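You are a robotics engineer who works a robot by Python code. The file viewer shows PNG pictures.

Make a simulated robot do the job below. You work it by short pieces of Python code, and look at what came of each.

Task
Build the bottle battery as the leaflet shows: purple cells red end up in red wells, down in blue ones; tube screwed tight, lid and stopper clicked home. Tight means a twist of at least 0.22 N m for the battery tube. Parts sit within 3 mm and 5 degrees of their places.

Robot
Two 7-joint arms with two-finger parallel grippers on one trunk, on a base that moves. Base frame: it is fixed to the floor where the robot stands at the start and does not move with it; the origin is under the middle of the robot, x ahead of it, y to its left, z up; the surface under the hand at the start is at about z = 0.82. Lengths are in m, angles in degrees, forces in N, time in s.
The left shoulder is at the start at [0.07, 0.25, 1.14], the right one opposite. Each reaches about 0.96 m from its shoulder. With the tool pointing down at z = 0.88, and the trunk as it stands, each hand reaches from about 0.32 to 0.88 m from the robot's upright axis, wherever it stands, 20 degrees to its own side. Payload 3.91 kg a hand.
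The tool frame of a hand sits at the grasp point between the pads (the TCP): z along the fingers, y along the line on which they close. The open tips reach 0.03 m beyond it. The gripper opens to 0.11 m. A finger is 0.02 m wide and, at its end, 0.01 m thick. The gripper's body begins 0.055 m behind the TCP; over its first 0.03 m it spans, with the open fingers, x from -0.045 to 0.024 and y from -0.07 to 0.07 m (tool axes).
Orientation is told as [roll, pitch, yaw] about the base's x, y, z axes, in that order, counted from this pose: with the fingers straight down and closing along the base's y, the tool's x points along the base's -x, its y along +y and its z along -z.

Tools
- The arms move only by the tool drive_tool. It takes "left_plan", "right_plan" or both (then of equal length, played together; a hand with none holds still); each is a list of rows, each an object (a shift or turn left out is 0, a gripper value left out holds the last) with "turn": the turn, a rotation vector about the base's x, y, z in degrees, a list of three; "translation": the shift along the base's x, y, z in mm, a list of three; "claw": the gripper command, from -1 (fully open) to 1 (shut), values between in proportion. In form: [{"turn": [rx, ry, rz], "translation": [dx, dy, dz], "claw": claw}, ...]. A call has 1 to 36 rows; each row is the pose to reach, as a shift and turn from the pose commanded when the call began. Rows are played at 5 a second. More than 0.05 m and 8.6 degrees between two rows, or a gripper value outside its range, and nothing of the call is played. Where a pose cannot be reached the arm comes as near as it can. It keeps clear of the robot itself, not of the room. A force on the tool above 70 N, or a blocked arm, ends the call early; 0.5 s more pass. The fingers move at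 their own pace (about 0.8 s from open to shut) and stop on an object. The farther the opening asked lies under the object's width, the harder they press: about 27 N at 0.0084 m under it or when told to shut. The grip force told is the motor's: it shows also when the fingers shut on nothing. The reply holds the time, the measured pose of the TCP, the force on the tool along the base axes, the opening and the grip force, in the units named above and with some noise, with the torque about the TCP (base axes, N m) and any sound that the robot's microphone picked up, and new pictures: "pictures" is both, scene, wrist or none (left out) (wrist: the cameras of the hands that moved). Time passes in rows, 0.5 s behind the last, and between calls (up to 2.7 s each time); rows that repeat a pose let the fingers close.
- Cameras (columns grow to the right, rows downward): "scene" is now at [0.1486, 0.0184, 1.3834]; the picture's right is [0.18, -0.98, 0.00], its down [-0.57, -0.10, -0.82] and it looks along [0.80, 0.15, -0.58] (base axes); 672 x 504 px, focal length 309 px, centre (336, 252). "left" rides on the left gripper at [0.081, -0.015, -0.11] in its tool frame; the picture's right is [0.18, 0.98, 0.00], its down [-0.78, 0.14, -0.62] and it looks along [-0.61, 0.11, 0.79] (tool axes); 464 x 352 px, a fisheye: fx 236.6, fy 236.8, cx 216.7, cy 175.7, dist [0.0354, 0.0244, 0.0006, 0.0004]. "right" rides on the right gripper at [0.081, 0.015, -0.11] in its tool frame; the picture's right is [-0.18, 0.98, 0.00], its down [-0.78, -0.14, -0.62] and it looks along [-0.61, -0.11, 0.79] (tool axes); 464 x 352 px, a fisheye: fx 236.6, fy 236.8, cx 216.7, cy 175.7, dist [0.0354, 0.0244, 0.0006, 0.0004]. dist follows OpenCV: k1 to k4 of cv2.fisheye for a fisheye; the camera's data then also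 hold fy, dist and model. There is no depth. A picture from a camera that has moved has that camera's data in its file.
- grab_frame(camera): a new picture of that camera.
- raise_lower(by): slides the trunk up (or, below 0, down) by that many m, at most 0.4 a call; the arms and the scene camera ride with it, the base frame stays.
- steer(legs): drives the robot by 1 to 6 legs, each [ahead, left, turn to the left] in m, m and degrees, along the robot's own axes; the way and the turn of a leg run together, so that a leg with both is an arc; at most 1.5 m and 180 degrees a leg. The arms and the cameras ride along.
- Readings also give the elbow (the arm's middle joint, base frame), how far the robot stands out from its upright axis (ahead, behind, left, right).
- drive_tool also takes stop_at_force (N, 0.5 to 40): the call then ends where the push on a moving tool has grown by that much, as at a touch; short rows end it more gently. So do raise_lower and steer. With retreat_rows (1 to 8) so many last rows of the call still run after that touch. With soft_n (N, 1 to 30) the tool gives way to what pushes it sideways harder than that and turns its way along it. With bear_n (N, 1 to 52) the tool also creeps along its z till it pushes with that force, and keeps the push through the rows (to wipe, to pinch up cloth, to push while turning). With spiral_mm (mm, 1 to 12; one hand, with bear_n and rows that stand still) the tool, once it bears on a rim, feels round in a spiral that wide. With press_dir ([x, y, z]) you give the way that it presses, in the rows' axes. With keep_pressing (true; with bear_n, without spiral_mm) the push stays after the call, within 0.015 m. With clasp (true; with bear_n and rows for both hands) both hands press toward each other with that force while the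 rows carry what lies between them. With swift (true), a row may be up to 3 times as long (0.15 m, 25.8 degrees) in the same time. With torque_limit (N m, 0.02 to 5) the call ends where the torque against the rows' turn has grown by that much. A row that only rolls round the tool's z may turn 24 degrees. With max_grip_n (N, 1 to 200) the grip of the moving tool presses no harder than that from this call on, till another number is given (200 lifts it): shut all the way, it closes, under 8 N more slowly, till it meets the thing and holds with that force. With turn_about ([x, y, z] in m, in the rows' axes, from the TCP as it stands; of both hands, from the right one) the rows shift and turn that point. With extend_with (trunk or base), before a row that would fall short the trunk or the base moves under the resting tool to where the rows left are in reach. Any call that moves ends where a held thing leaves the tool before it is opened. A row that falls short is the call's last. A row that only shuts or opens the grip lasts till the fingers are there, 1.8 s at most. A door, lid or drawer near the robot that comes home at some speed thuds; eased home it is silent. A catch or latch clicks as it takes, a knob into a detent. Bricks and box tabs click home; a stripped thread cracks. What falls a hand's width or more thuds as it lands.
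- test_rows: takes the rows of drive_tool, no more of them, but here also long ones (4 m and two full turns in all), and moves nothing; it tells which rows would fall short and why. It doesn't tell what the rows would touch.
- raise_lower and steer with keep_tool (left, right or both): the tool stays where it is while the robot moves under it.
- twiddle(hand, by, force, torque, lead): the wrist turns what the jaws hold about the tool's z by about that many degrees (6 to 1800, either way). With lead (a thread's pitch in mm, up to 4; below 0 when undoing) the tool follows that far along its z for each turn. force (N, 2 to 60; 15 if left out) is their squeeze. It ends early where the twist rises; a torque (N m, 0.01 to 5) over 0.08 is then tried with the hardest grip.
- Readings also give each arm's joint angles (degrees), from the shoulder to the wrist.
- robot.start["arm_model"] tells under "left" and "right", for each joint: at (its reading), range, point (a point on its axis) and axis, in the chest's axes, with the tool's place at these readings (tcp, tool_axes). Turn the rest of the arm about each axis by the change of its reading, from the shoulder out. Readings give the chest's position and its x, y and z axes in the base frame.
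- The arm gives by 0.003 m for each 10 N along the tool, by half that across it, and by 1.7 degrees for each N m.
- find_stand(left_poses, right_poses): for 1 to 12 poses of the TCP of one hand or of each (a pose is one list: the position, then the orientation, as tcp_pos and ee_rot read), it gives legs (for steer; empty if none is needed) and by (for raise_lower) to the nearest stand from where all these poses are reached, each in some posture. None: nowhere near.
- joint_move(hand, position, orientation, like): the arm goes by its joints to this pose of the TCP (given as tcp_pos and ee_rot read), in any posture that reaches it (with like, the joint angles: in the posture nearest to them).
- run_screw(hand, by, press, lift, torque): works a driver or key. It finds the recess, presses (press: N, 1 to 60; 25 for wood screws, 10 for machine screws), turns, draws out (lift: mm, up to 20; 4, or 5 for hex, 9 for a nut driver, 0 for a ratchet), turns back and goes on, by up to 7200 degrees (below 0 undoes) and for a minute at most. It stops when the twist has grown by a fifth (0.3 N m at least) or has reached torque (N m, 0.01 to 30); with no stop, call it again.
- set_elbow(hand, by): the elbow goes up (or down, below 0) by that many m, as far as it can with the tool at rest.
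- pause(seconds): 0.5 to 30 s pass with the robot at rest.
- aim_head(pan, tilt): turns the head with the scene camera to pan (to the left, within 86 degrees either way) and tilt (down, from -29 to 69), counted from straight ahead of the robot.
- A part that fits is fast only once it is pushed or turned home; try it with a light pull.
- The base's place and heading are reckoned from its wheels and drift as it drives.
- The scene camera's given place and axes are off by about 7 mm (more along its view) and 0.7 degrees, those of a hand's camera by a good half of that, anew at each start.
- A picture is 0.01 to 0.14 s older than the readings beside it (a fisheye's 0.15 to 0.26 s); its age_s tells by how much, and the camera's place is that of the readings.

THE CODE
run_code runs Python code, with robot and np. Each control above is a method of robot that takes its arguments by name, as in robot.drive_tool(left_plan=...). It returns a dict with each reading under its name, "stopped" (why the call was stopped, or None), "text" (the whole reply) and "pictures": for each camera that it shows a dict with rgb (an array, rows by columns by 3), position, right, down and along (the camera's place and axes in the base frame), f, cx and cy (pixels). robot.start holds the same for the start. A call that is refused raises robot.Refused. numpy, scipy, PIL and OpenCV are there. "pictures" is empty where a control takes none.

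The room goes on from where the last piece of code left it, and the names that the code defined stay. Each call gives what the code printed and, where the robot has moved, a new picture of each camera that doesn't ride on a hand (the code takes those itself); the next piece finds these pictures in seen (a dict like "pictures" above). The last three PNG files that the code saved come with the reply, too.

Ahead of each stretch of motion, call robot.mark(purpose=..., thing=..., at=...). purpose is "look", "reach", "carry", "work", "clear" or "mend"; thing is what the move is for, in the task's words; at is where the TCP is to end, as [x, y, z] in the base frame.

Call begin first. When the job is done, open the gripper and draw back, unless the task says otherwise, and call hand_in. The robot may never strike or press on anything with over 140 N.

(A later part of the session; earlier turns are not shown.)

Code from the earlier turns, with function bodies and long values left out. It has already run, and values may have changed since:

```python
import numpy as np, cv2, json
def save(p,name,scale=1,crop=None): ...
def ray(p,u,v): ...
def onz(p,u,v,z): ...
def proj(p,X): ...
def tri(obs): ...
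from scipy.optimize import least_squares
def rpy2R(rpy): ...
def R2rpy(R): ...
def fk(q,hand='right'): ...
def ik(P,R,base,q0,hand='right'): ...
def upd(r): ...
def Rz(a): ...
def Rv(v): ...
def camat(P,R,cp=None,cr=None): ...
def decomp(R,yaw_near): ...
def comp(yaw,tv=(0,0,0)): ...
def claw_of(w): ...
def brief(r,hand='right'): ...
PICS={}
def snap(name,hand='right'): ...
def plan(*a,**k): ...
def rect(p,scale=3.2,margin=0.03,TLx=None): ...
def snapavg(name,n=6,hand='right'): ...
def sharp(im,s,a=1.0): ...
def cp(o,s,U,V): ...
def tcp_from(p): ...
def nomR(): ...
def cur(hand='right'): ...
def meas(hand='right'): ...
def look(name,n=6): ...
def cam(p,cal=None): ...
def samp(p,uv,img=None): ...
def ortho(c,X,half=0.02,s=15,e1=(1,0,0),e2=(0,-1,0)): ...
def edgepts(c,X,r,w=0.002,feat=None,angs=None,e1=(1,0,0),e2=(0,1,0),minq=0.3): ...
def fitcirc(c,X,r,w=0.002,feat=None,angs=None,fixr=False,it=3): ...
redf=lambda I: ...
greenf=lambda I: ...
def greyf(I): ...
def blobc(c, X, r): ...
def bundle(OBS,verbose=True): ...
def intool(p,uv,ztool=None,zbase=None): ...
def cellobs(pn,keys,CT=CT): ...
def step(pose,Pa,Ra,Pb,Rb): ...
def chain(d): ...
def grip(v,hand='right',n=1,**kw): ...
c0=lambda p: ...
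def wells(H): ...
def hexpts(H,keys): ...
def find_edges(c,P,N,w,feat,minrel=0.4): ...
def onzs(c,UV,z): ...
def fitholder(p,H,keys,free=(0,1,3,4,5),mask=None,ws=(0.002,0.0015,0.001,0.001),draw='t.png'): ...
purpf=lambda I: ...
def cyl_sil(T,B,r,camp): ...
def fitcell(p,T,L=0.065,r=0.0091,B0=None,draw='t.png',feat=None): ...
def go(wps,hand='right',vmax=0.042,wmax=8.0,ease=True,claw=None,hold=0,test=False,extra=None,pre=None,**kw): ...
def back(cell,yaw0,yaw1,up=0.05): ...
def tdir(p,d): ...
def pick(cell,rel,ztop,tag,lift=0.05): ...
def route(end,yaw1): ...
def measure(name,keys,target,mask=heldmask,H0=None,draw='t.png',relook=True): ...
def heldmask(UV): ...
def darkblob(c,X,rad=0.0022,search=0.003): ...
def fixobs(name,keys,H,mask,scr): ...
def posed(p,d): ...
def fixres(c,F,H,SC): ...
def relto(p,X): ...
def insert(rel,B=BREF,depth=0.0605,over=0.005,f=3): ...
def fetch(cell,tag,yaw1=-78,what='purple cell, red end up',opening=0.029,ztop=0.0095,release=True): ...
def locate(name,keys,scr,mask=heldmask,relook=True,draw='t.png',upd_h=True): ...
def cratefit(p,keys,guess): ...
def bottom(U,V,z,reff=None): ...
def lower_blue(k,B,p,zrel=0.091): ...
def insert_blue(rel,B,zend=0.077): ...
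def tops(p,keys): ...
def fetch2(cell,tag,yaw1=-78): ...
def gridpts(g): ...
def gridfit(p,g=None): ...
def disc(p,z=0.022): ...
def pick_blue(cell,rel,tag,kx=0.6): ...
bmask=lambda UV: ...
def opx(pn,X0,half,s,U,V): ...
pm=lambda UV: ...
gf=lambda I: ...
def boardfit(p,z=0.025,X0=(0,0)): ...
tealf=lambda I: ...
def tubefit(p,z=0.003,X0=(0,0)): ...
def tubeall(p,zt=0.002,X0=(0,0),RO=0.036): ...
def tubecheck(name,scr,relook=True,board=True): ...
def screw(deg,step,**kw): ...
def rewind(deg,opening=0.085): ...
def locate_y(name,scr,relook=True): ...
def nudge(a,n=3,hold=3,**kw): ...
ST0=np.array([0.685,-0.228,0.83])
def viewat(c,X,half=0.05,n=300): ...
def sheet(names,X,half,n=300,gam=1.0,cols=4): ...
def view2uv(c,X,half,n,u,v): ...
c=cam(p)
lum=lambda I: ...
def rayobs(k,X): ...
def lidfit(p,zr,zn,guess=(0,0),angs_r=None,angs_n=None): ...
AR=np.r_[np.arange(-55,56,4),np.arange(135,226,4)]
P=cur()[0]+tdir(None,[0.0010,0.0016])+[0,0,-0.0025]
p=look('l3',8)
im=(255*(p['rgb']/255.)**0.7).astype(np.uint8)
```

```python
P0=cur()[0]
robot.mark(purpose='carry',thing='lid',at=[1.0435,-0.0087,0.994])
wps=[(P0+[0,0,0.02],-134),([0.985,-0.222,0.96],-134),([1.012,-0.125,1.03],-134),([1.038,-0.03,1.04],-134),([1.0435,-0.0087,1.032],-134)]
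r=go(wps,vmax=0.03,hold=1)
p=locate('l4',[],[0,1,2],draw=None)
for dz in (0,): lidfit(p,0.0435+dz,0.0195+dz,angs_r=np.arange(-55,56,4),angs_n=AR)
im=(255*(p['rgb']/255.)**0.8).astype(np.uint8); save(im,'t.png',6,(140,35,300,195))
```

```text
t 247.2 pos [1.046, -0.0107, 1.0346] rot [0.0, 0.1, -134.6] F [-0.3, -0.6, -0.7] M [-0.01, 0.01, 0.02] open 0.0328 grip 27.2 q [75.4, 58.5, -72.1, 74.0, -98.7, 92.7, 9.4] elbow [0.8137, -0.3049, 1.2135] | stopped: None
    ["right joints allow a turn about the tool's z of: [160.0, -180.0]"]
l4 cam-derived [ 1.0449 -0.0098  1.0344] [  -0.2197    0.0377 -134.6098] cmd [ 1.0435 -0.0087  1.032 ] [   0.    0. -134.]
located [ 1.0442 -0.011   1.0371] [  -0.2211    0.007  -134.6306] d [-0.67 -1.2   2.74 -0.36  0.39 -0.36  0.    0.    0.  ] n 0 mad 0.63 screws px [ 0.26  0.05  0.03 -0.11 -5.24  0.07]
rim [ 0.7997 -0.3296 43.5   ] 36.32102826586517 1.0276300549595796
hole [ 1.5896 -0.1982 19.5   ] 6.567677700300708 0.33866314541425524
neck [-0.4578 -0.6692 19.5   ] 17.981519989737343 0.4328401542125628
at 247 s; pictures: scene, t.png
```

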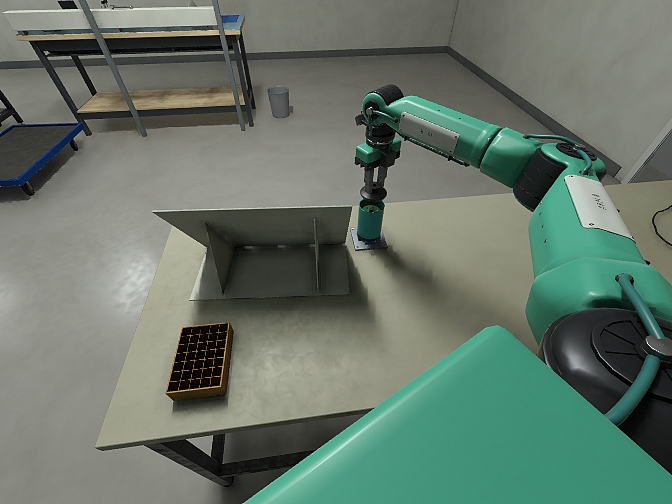

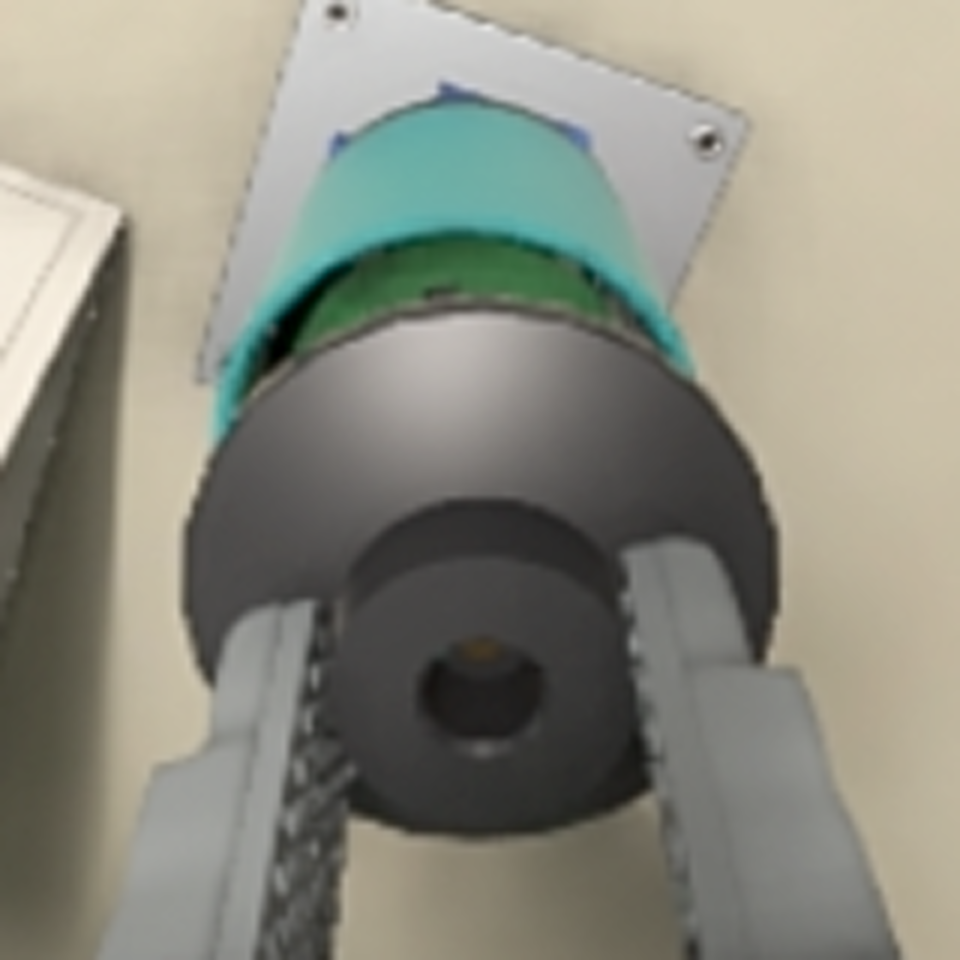

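```python
teal=lambda I:(I[...,1]+I[...,2])/2-I[...,0]
pt=locate_y('tight3',[0,1,2],relook=False); ct=cam(pt)
for z in (0.949,0.950,0.951):
    X,r_,e=fitcirc(ct,[1.0428,-0.0075,z],0.0343,0.0015,lambda I:-I[...,2],angs=90+np.arange(-75,76,4)); print('tight3 inner',X,r_,e)
    X,r_,e=fitcirc(ct,[1.0428,-0.0075,z],0.0363,0.0015,lambda I:-I[...,0],angs=270+np.arange(-55,56,4)); print('tight3 outer far',X,r_,e)
p=locate('l4',[],[0,1],relook=False,draw=None); c=cam(p)
for z in (0.949,0.950,0.951):
    X,r_,e=fitcirc(c,[1.0428,-0.0075,z],0.0343,0.002,lambda I:-I[...,2],angs=46+np.arange(-65,66,3)); print('l4 inner',X,r_,e,relto(p,X)*1000)
    X,r_,e=fitcirc(c,[1.0428,-0.0075,z],0.0343,0.002,lambda I:-I[...,2],angs=46+np.arange(-65,66,3),fixr=True); print('  fix',X,r_,e,relto(p,X)*1000)
A2=np.r_[np.arange(-75,-50,3),np.arange(60,80,3),np.arange(135,226,4)]
print(np.abs(PICS['l4']['rgb'][120:180,195:250].astype(float)-PICS['l3']['rgb'][120:180,195:250]).mean())
a=np.hstack([PICS['l3']['rgb'][75:190,160:280],PICS['l4']['rgb'][75:190,160:280]]); save((255*(a/255.)**0.7).astype(np.uint8),'t.png',6)
```

```text
located [ 1.043  -0.0066  0.9507] [  0.2227   0.2847 -90.2438] d [-0.13  0.91 -0.99  0.43  0.27  0.16] [ 0.02 -0.08 -0.07  0.02  0.03  0.04]
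tight3 inner [ 1.0428 -0.0078  0.949 ] 0.0337538297967266 0.19679121973417787
tight3 outer far [ 1.0429 -0.008   0.949 ] 0.037338679685956735 0.15721028573558574
tight3 inner [ 1.0429 -0.0071  0.95  ] 0.03345029346289809 0.19486169181863183
tight3 outer far [ 1.043  -0.0072  0.95  ] 0.03702127978470027 0.13999928911318046
tight3 inner [ 1.043  -0.0063  0.951 ] 0.033147254234700614 0.19275621452340055
tight3 outer far [ 1.0431 -0.0065  0.951 ] 0.03669153014514675 0.13722099793962927
located [ 1.0441 -0.0113  1.0351] [  -0.1947    0.0175 -134.5989] d [-0.79 -1.5   0.65 -0.56 -0.06  0.19  0.    0.    0.  ] n 0 mad 0.24 screws px [-0.06  0.01  0.09  0.01]
l4 inner [ 1.0429 -0.0082  0.949 ] 0.03437512995163835 0.2451780760547066 [ 1.2901 -2.7072 86.0693]
  fix [ 1.0429 -0.0082  0.949 ] 0.0343000125821245 0.24558717047929782 [ 1.3755 -2.7059 86.0693]
l4 inner [ 1.0432 -0.008   0.95  ] 0.034200774347197614 0.24375471637660676 [ 1.6926 -2.6326 85.0692]
  fix [ 1.0431 -0.0081  0.95  ] 0.03429998245335737 0.24421231089520476 [ 1.579  -2.632  85.0691]
l4 inner [ 1.0436 -0.0078  0.951 ] 0.03401134580829972 0.24404777900746166 [ 2.1097 -2.5493 84.069 ]
  fix [ 1.0433 -0.008   0.951 ] 0.034299944554587326 0.24660634570396847 [ 1.7804 -2.5488 84.0689]
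8.147373737373737
at 247 s; pictures: t.png
```

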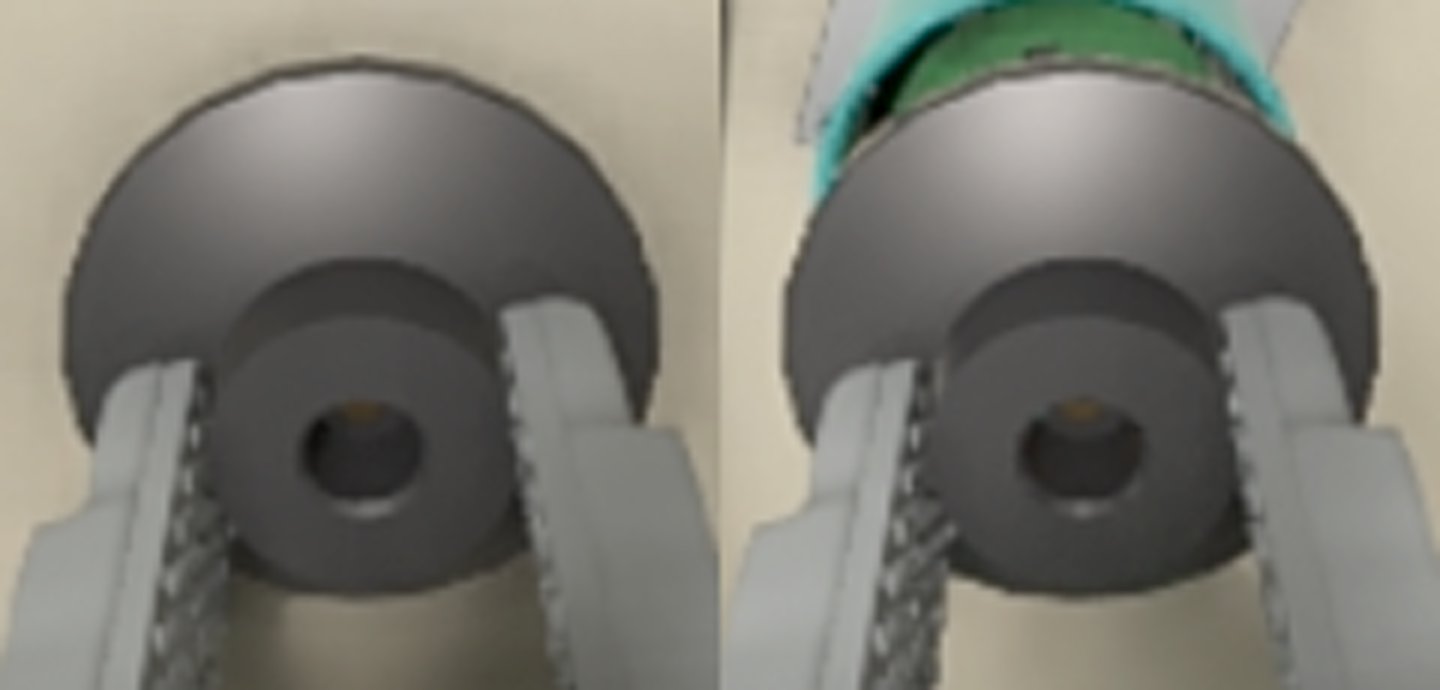

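```python
TT=np.array([1.0429,-0.0078,0.9495]); LB=np.array([0.0003,-0.0001,0.052])
r=go([([1.0431,-0.0080,1.008],-134)],vmax=0.012,hold=1)
p=locate('l5',[],[0,1],draw=None); c=cam(p)
print('skirt bottom centre',p['P']+p['R']@LB,'err',(TT-(p['P']+p['R']@LB))*1000)
im=(255*(p['rgb']/255.)**0.8).astype(np.uint8); save(im,'t.png',6,(140,35,300,195))
s=snapavg('s_l5',10,'scene'); save(s,'t2.png',12,(345,175,400,250))
```

```text
t 248.3 pos [1.0454, -0.0078, 1.008] rot [-0.1, 0.1, -134.6] F [-0.6, 1.2, -1.4] M [0.0, 0.0, -0.02] open 0.0328 grip 26.8 q [74.3, 58.2, -74.3, 73.5, -98.4, 89.5, 9.5] elbow [0.8138, -0.3035, 1.2084] | stopped: None
    ["right joints allow a turn about the tool's z of: [160.0, -180.0]"]
l5 cam-derived [ 1.0451 -0.0069  1.0095] [  -0.2092    0.0075 -134.5832] cmd [ 1.0431 -0.008   1.008 ] [   0.    0. -134.]
located [ 1.0448 -0.0075  1.0103] [  -0.1864    0.0175 -134.6182] d [-0.29 -0.68  0.78 -0.16 -0.41 -0.61  0.    0.    0.  ] n 0 mad 0.38 screws px [-0.04 -0.07  0.04  0.07]
skirt bottom centre [ 1.0448 -0.0071  0.9583] err [-1.9186 -0.6667 -8.8246]
at 248 s; pictures: scene, t.png, t2.png
```

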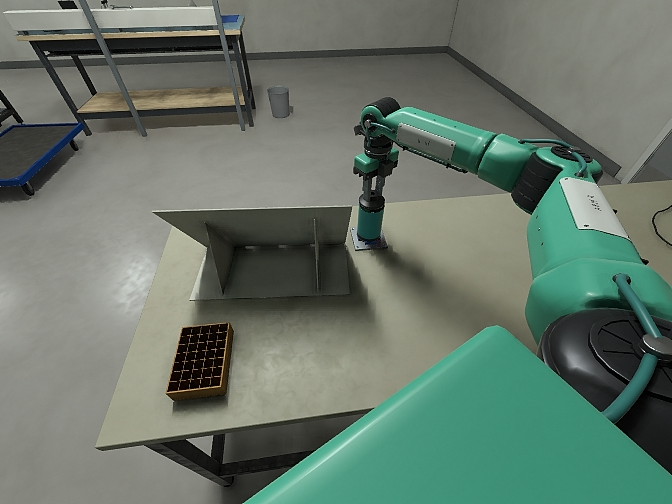

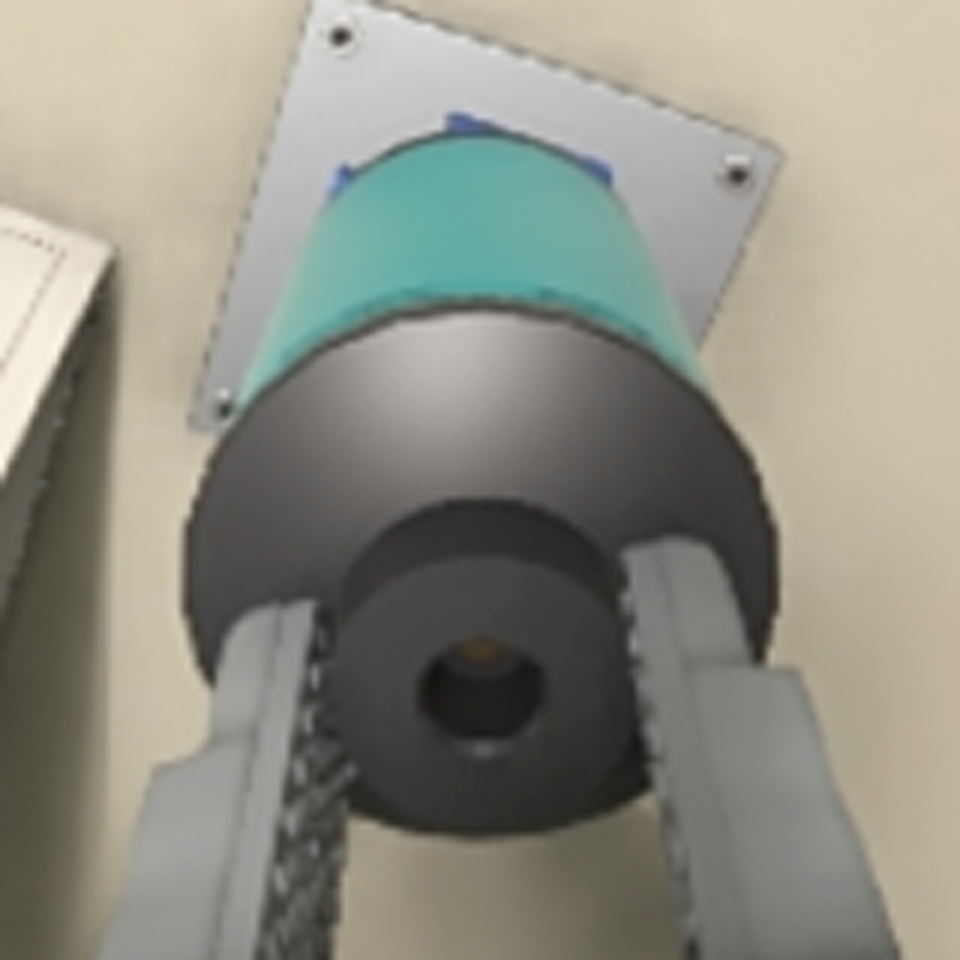

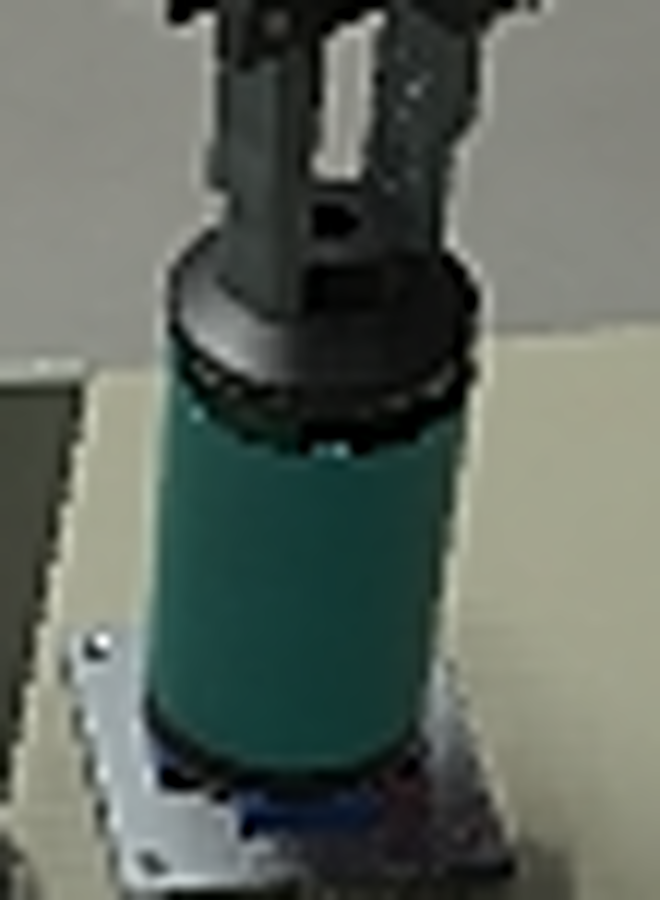

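```python
P=cur()[0]+[-0.0018,-0.0006,0]
r=go([([P[0],P[1],1.0045],-134),([P[0],P[1],0.991],-134)],vmax=0.002,ease=False,stop_at_force=4)
p=locate('l6',[],[0,1],draw=None); c=cam(p)
print('skirt bottom centre',p['P']+p['R']@LB,'err',(TT-(p['P']+p['R']@LB))*1000)
im=(255*(p['rgb']/255.)**0.8).astype(np.uint8); save(im,'t.png',6,(140,35,300,195))
s=snapavg('s_l6',10,'scene'); save(s,'t2.png',12,(345,175,400,250))
```

```text
t 250.3 pos [1.0426, -0.0081, 0.9979] rot [0.1, 0.2, -134.6] F [1.3, -0.5, 0.8] M [-0.01, -0.1, -0.02] open 0.0328 grip 27.3 q [73.3, 58.3, -74.4, 73.8, -98.8, 88.3, 9.8] elbow [0.813, -0.3034, 1.2017] | stopped: stopped in row 8 (right hand): the force on the tool changed by as much as was asked; the commanded pose now lies on the row's line, as far along as the tool got
    ["right joints allow a turn about the tool's z of: [160.0, -180.0]", "stopped in row 8 (right hand): the force on the tool changed by as much as was asked; the commanded pose now lies on the row's line, as far along as the tool got"]
l6 cam-derived [ 1.043  -0.0083  0.9991] [  -0.0058    0.1632 -134.5293] cmd [ 1.0413 -0.0086  0.9985] [   0.    0. -134.]
located [ 1.042  -0.0083  0.9984] [  -0.0102    0.1603 -134.5528] d [-1.02 -0.03 -0.64  0.02  0.09 -0.41  0.    0.    0.  ] n 0 mad 0.17 screws px [ 0.02 -0.03 -0.03  0.02]
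skirt bottom centre [ 1.0422 -0.0079  0.9464] err [0.6659 0.1272 3.067 ]
at 250 s; pictures: scene, t.png, t2.png
```

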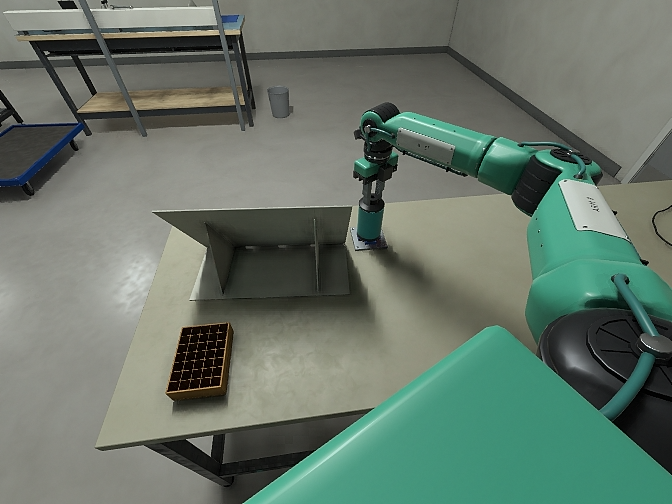

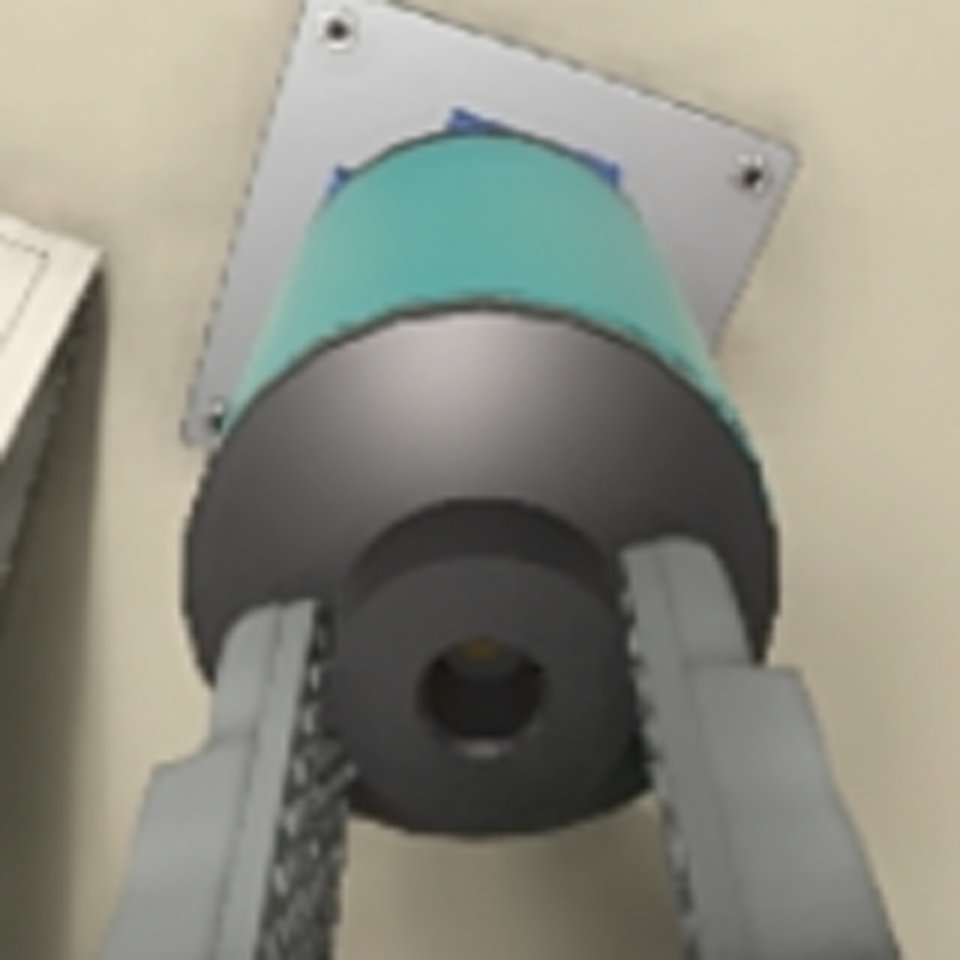

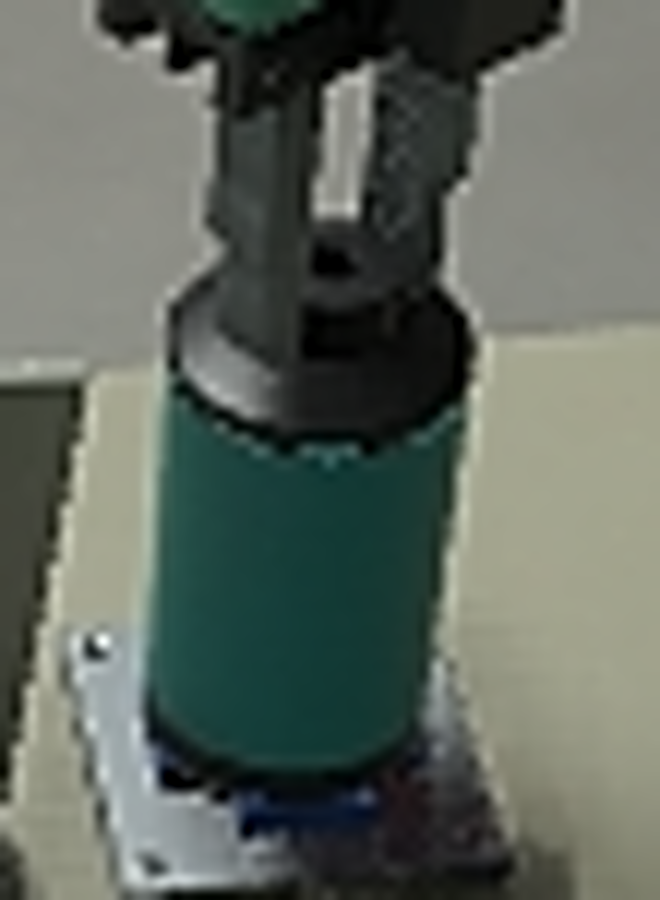

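```python
robot.mark(purpose='work',thing='lid',at=[1.043,-0.008,0.993])
P=cur()[0]+[0.0008,-0.0001,0]
r=go([([P[0],P[1],P[2]-0.0003],-134),([P[0],P[1],P[2]-0.012],-134)],vmax=0.0012,ease=False,stop_at_force=25)
p=locate('l7',[],[0,1],draw=None); c=cam(p)
print('skirt bottom centre',p['P']+p['R']@LB,'err',(TT-(p['P']+p['R']@LB))*1000)
im=(255*(p['rgb']/255.)**0.8).astype(np.uint8); save(im,'t.png',6,(140,35,300,195))
s=snapavg('s_l7',10,'scene'); save(s,'t2.png',12,(345,175,400,250))
```

```text
t 253.0 pos [1.0425, -0.0084, 0.9953] rot [0.0, 0.6, -134.7] F [1.7, -1.7, 19.8] M [-0.04, -0.1, -0.07] open 0.0333 grip 27.6 q [72.9, 58.1, -74.4, 73.3, -99.0, 87.7, 9.6] elbow [0.8119, -0.3048, 1.198] | stopped: None
    ["right joints allow a turn about the tool's z of: [160.0, -180.0]", 'heard: snap']
l7 cam-derived [ 1.0425 -0.0081  0.997 ] [  -0.0633    0.5169 -134.8272] cmd [ 1.0421 -0.0087  0.9865] [   0.    0. -134.]
located [ 1.0423 -0.0087  0.9962] [  -0.0554    0.5193 -134.7758] d [-0.17 -0.62 -0.76 -0.07 -0.13  0.9   0.    0.    0.  ] n 0 mad 0.44 screws px [-0.09  0.05  0.1  -0.04]
skirt bottom centre [ 1.0427 -0.008   0.9442] err [0.1575 0.244  5.2607]
at 253 s; pictures: scene, t.png, t2.png
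```

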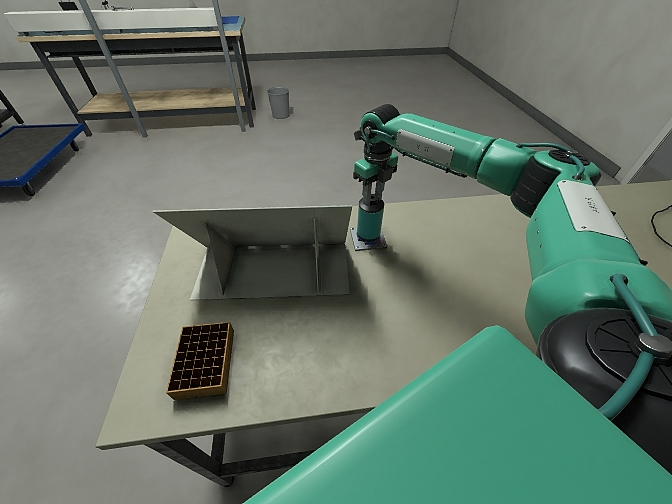

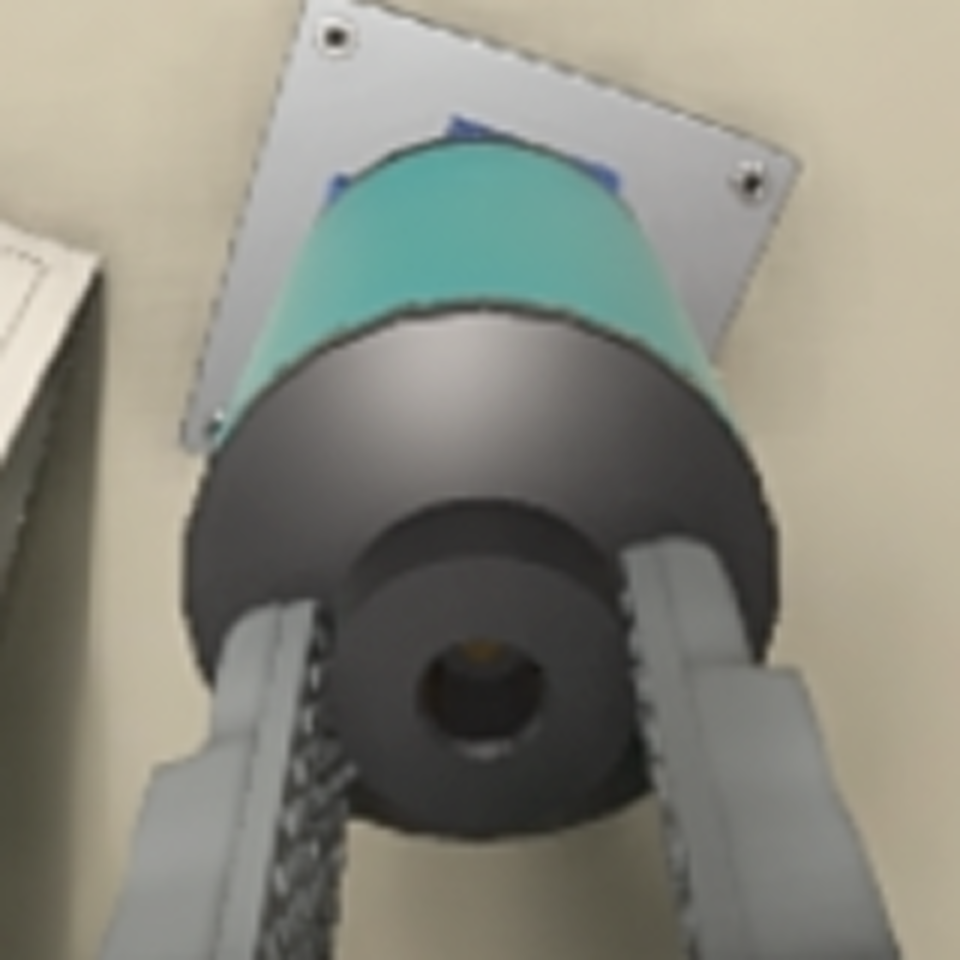

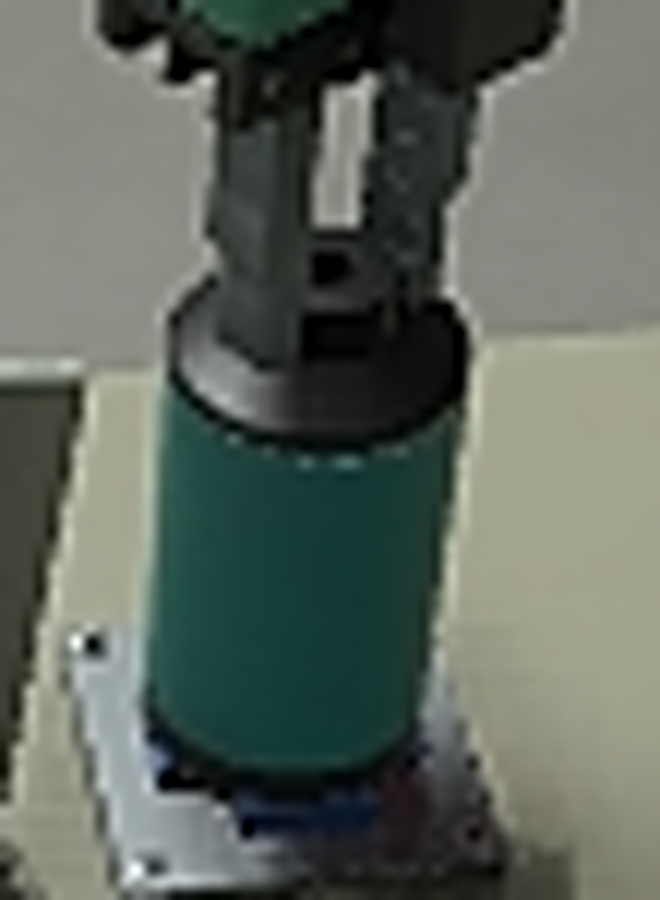

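```python
P=cur()[0]
r=go([([P[0],P[1],0.9975],-134)],vmax=0.004,hold=3); print(r['right_mean force'])
p=locate('l8',[],[0,1],draw=None)
im=(255*(p['rgb']/255.)**0.8).astype(np.uint8); save(im,'t.png',6,(140,35,300,195))
s=snapavg('s_l8',10,'scene'); save(s,'t2.png',12,(345,175,400,250))
```

```text
t 254.8 pos [1.0437, -0.0095, 0.9948] rot [-0.1, 0.0, -134.5] F [-1.4, 0.7, -4.7] M [0.16, 0.07, 0.06] open 0.0329 grip 26.8 q [73.2, 58.1, -74.3, 73.3, -98.8, 88.4, 9.5] elbow [0.8109, -0.3029, 1.1995] | stopped: None
    ["right joints allow a turn about the tool's z of: [160.0, -180.0]"]
[0.11, 0.55, -4.49]
l8 cam-derived [ 1.0438 -0.009   0.9954] [  -0.071    -0.1329 -134.5695] cmd [ 1.0421 -0.0087  0.9975] [   0.    0. -134.]
located [ 1.0435 -0.0082  0.9964] [  -0.0735   -0.1157 -134.5613] d [-0.34  0.77  0.99  0.24 -0.18  0.14  0.    0.    0.  ] n 0 mad 0.04 screws px [-0.01  0.    0.   -0.01]
at 255 s; pictures: scene, t.png, t2.png
```

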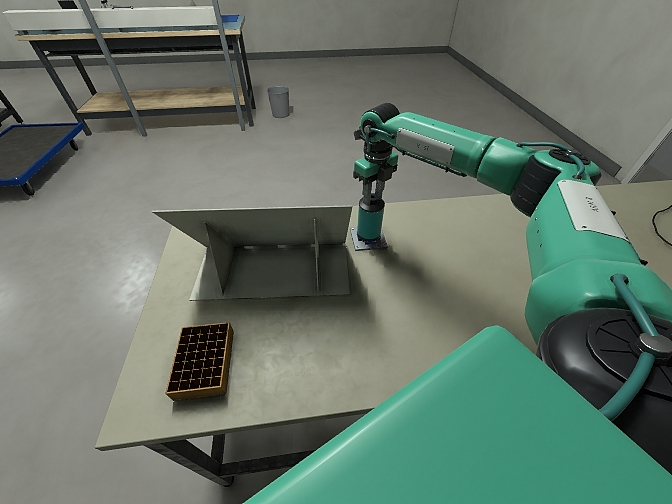

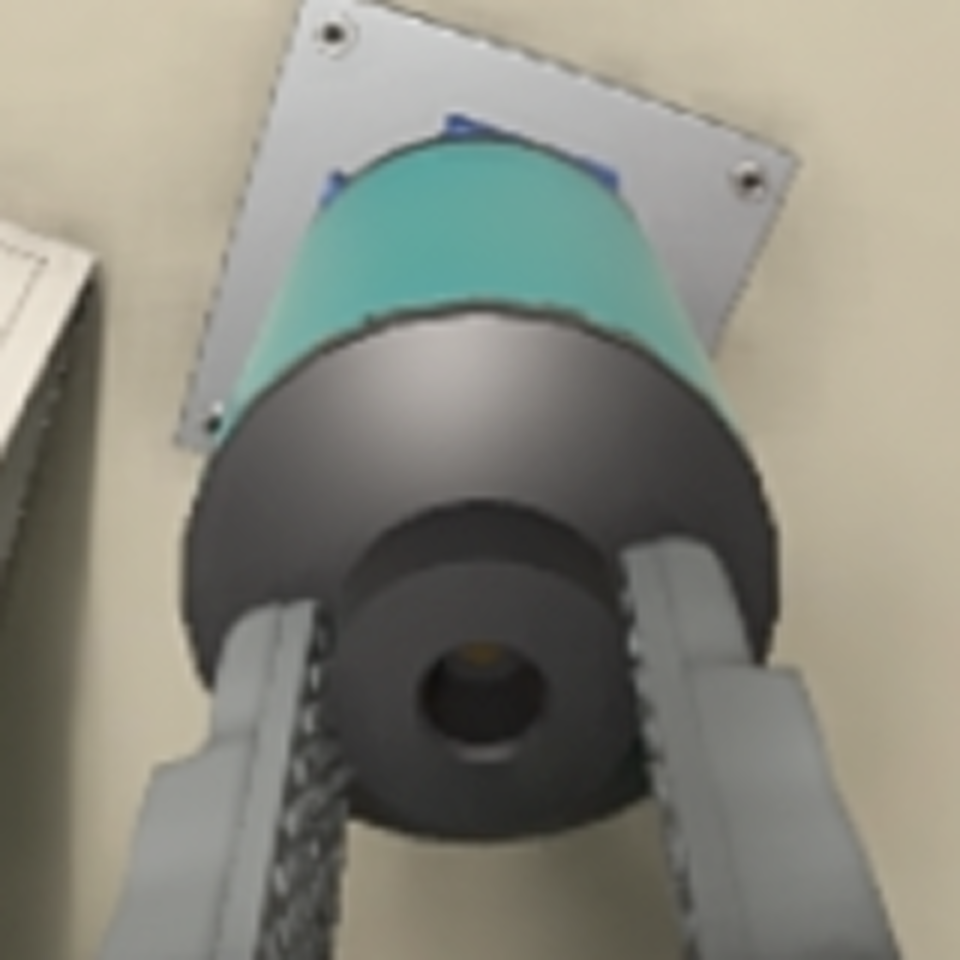

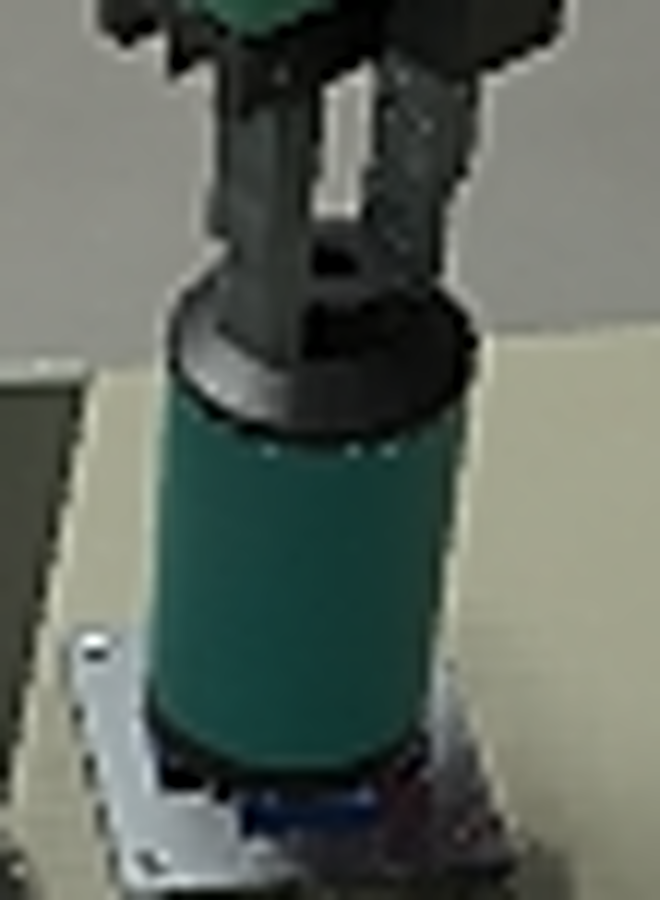

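```python
def orangec(k,X,half=0.03):
    c=cam(PICS[k]); im=viewat(c,X,half,200)[:200,:200].astype(float); o=(im[...,0]-im[...,2])/(im[...,0]+im[...,2]+20)
    m=(o>0.42)&(im[...,0]>60)
    if m.sum()<300: return None
    v,u=np.nonzero(m); return view2uv(c,X,half,200,u.mean(),v.mean()),m.sum()
A=np.zeros((3,3));b=np.zeros(3); rays=[]
for k in ['leaf1','c1','f7','f8','f9','f17','f18','f20','t9','tight0','tight1','f4','f5','f13','f14']:
    o_=orangec(k,ST0)
    if o_ is None: print(k,None); continue
    o=np.array(cam(PICS[k])['position']); d=o_[0]-o; d/=np.linalg.norm(d); M=np.eye(3)-np.outer(d,d); A+=M;b+=M@o
    print(k,o_[1],np.round(o,3),o+d*(0.832-o[2])/d[2])
print(np.linalg.solve(A,b))
save(sheet(['c1','f7','f9','f20','t9','tight0','f5','f14'],ST0,0.03),'t2.png')
```

```text
leaf1 None
c1 3969 [0.735 0.339 1.184] [ 0.684  -0.2373  0.832 ]
f7 3216 [ 1.14  -0.045  1.112] [ 0.6869 -0.2412  0.832 ]
f8 4090 [ 1.137 -0.046  1.054] [ 0.69   -0.2359  0.832 ]
f9 4050 [ 1.139 -0.044  1.033] [ 0.6886 -0.2375  0.832 ]
f17 1965 [ 1.121 -0.06   1.124] [ 0.6846 -0.2443  0.832 ]
f18 3521 [ 1.121 -0.058  1.068] [ 0.6852 -0.2396  0.832 ]
f20 4106 [ 1.122 -0.057  1.057] [ 0.6879 -0.2377  0.832 ]
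t9 4061 [ 1.119 -0.042  1.067] [ 0.6865 -0.2378  0.832 ]
tight0 3983 [1.046 0.074 1.061] [ 0.6867 -0.2365  0.832 ]
tight1 3927 [1.055 0.072 1.062] [ 0.6873 -0.2367  0.832 ]
f4 4126 [1.026 0.095 1.113] [ 0.6829 -0.2365  0.832 ]
f5 4032 [1.026 0.091 1.057] [ 0.6863 -0.2336  0.832 ]
f13 4138 [1.011 0.08  1.125] [ 0.6828 -0.2373  0.832 ]
f14 4088 [1.011 0.078 1.066] [ 0.6859 -0.2346  0.832 ]
[ 0.6809 -0.2412  0.8287]
at 255 s; pictures: t2.png
```

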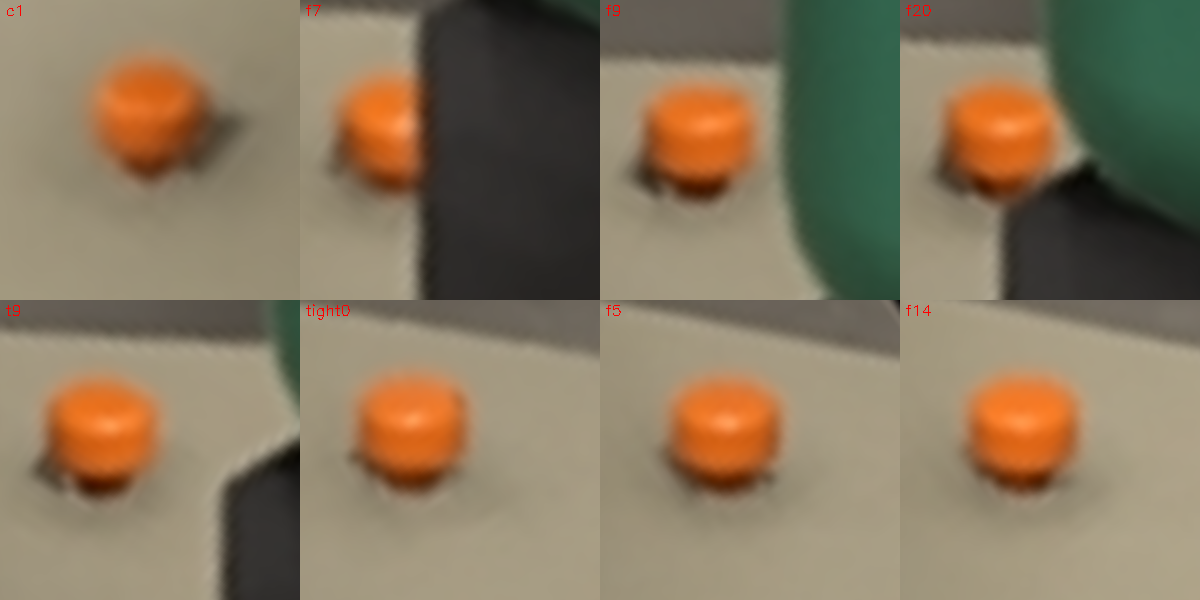

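```python
P0=cur()[0]
wps=[([P0[0],P0[1],1.012],-134),([1.03,-0.025,1.03],-134),([0.87,-0.16,1.0],-134),([0.71,-0.23,0.94],-134),([0.684,-0.239,0.90],-134)]
G=go(wps+[([0.684,-0.239,0.858],-134)],test=True)
```

```text
15 every row is in reach
at 255 s; pictures: scene
```

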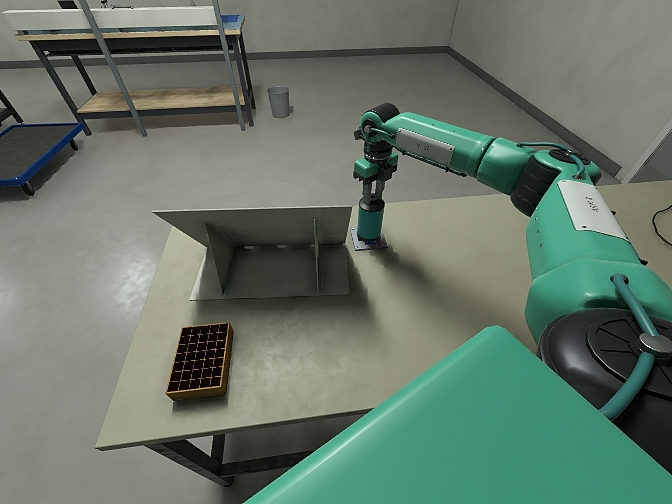

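```python
P0=cur()[0]
robot.mark(purpose='clear',thing='lid',at=[float(P0[0]),float(P0[1]),1.025])
r=go([([P0[0],P0[1],0.9955],-134)],extra=[{'claw':claw_of(0.052)}])
robot.mark(purpose='reach',thing='stopper',at=[0.684,-0.239,0.861])
wps=[([P0[0],P0[1],1.022],-134),([1.025,-0.028,1.04],-134),([0.87,-0.16,1.01],-134),([0.71,-0.23,0.945],-134),([0.684,-0.239,0.90],-134)]
r=go(wps,vmax=0.038,claw=[(0.4,claw_of(0.044))],hold=1)
p=look('s1',8); save(p,'t.png',2)
s=snapavg('s_s1',10,'scene'); save(s,'t2.png',12,(345,175,400,250))
```

```text
t 255.6 pos [1.0448, -0.0096, 0.9961] rot [-0.2, -0.1, -134.5] F [0.4, 0.7, -0.2] M [0.0, 0.0, 0.04] open 0.0517 grip 0.1 q [73.1, 58.1, -74.3, 73.0, -98.7, 88.4, 9.2] elbow [0.8109, -0.3029, 1.1995] | stopped: None
    ["right joints allow a turn about the tool's z of: [160.0, -180.0]"]
t 259.2 pos [0.6824, -0.2376, 0.8995] rot [0.0, 0.1, -134.7] F [0.8, -0.4, -0.3] M [0.01, 0.0, -0.01] open 0.044 grip 0.1 q [52.3, 104.2, -97.6, 139.4, -121.5, 55.6, 40.1] elbow [0.6359, -0.5358, 1.3096] | stopped: None
    ["right joints allow a turn about the tool's z of: [130.0, -220.0]"]
s1 cam-derived [ 0.6826 -0.2381  0.8999] [   0.0646   -0.0306 -134.641 ] cmd [ 0.684 -0.239  0.9  ] [   0.    0. -134.]
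at 259 s; pictures: scene, t.png, t2.png
```

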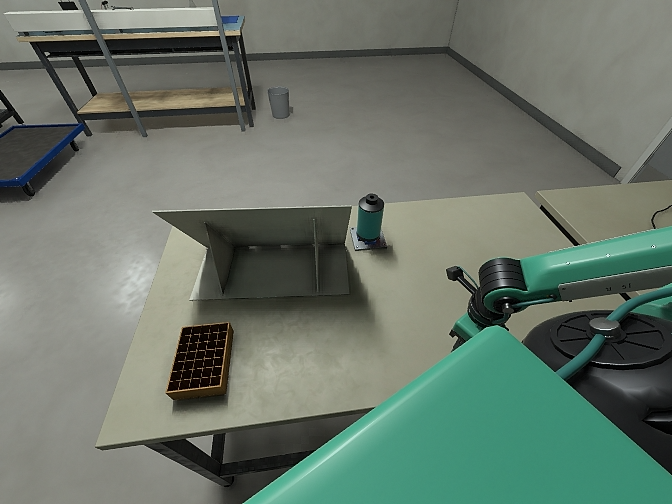

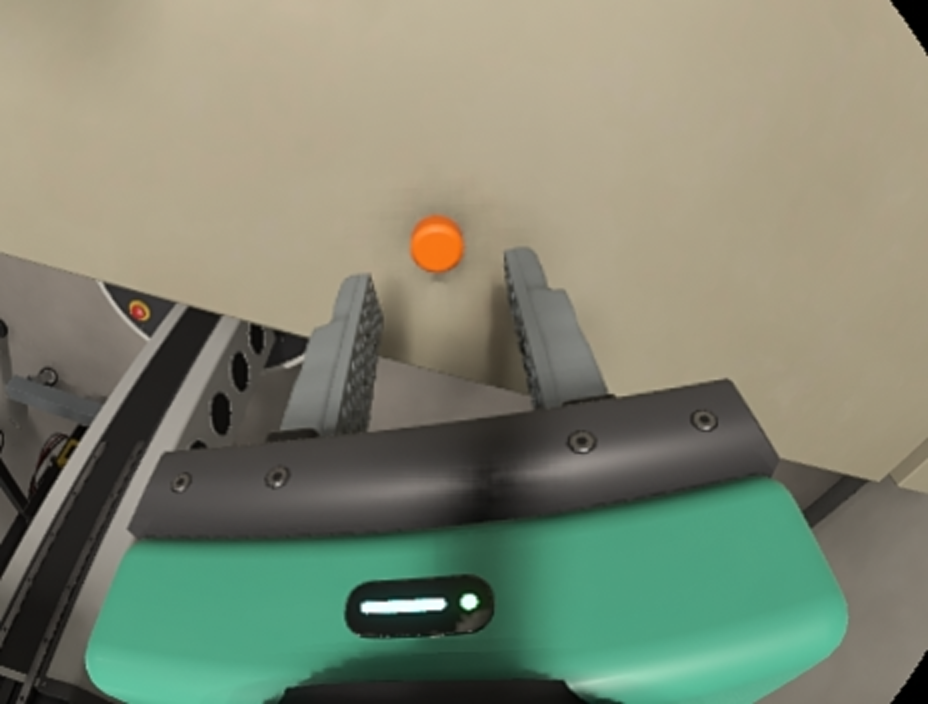

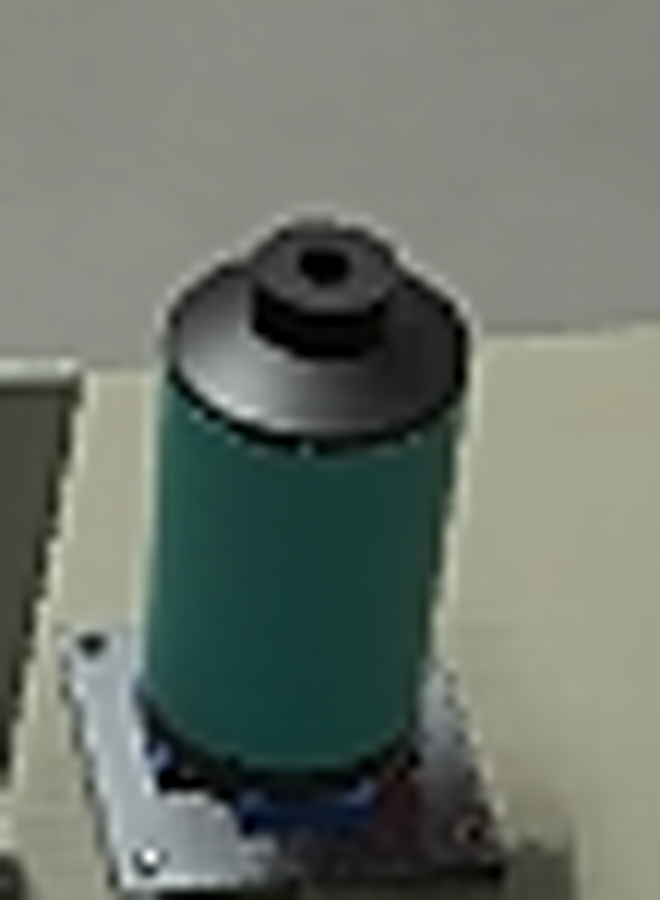

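```python
def cyl_hull(c,X,R,z0,z1,ch=0.0):
    a=np.radians(np.arange(0,360,7.5)); ring=lambda r,z: np.stack([X[0]+r*np.cos(a),X[1]+r*np.sin(a),z+0*a],1)
    pts=np.vstack([ring(R,z0),ring(R,z1-ch*np.sign(z1-z0)),ring(R-ch,z1)])
    return proj(c,pts)
from scipy.spatial import ConvexHull
def sdist(uv,pts):
    eq=ConvexHull(pts).equations; return (uv@eq[:,:2].T+eq[:,2]).max(1)
def stop_data(c,X,rad):
    u0=proj(c,X)[0]; uu,vv=np.meshgrid(np.arange(int(u0[0])-rad,int(u0[0])+rad+1),np.arange(int(u0[1])-rad,int(u0[1])+rad+1))
    uv=np.stack([uu.ravel(),vv.ravel()],1); I=c['rgb'][uv[:,1],uv[:,0]].astype(float); return uv.astype(float),I
ks=['f9','t9','tight0','tight1','f5','f14','f4','f13','f8','c1']; D=[]
for k in ks:
    c=cam(PICS[k]); X=orangec(k,ST0)[0]; o=np.array(c['position']); d=X-o; X=o+d*(0.831-o[2])/d[2]
    uv,I=stop_data(c,X,7); b=I[:,2]; bg=np.percentile(b,75); lo=np.percentile(b,3); D.append((c,X,uv,np.clip((bg-b)/(bg-lo),0,1),I))
ZT=0.8195
def res(v):
    R,hp,H,rp,sg=v[:5]; out=[]
    for i,(c,X,uv,m,I) in enumerate(D):
        Y=X[:2]+v[5+2*i:7+2*i]*1e-3
        d=np.minimum(sdist(uv,cyl_hull(c,Y,R*1e-3,ZT+hp*1e-3,ZT+H*1e-3,0.001)),sdist(uv,cyl_hull(c,Y,rp*1e-3,ZT,ZT+hp*1e-3)))
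        out.append((1/(1+np.exp(d/sg))-m)*(I[:,0]>=I[:,1]-3))
    return np.concatenate(out)
s=least_squares(res,np.r_[11,8,19,6,0.4,np.zeros(2*len(D))],loss='soft_l1',f_scale=0.1,diff_step=None); print(np.round(s.x[:5],2))
for i,(c,X,uv,m,I) in enumerate(D): print(ks[i],X[:2]+s.x[5+2*i:7+2*i]*1e-3)
SH=s.x[:4].copy()
p=PICS['s1']; c=cam(p); uv,I=stop_data(c,[0.684,-0.239,0.833],22); b=I[:,2]; bg=np.percentile(b,60); lo=np.percentile(b,5); m=np.clip((bg-b)/(bg-lo),0,1)
f=lambda v:1/(1+np.exp(np.clip(sdist(uv,cyl_hull(c,v[:2]*1e-3,v[2]*1e-3,ZT+v[3]*1e-3,ZT+SH[2]*1e-3,0.001))/0.35,-30,30)))-m
s1=least_squares(f,[684,-239,11,8],loss='soft_l1',f_scale=0.1); print(s1.x, relto(p,[s1.x[0]*1e-3,s1.x[1]*1e-3,0.833])*1000)
save(p,'t.png',14,(195,98,245,148))
```

```text
[10.26  3.94 16.37  6.99  0.6 ]
f9 [ 0.6836 -0.2403]
t9 [ 0.6829 -0.2402]
tight0 [ 0.6835 -0.2396]
tight1 [ 0.6842 -0.2396]
f5 [ 0.6834 -0.2367]
f14 [ 0.6831 -0.2376]
f4 [ 0.6809 -0.2391]
f13 [ 0.6807 -0.2395]
f8 [ 0.6859 -0.2383]
c1 [ 0.6825 -0.2404]
[ 679.8666 -238.6501   10.7717    4.9067] [-2.2312 -1.62   66.9259]
at 259 s; pictures: t.png
```

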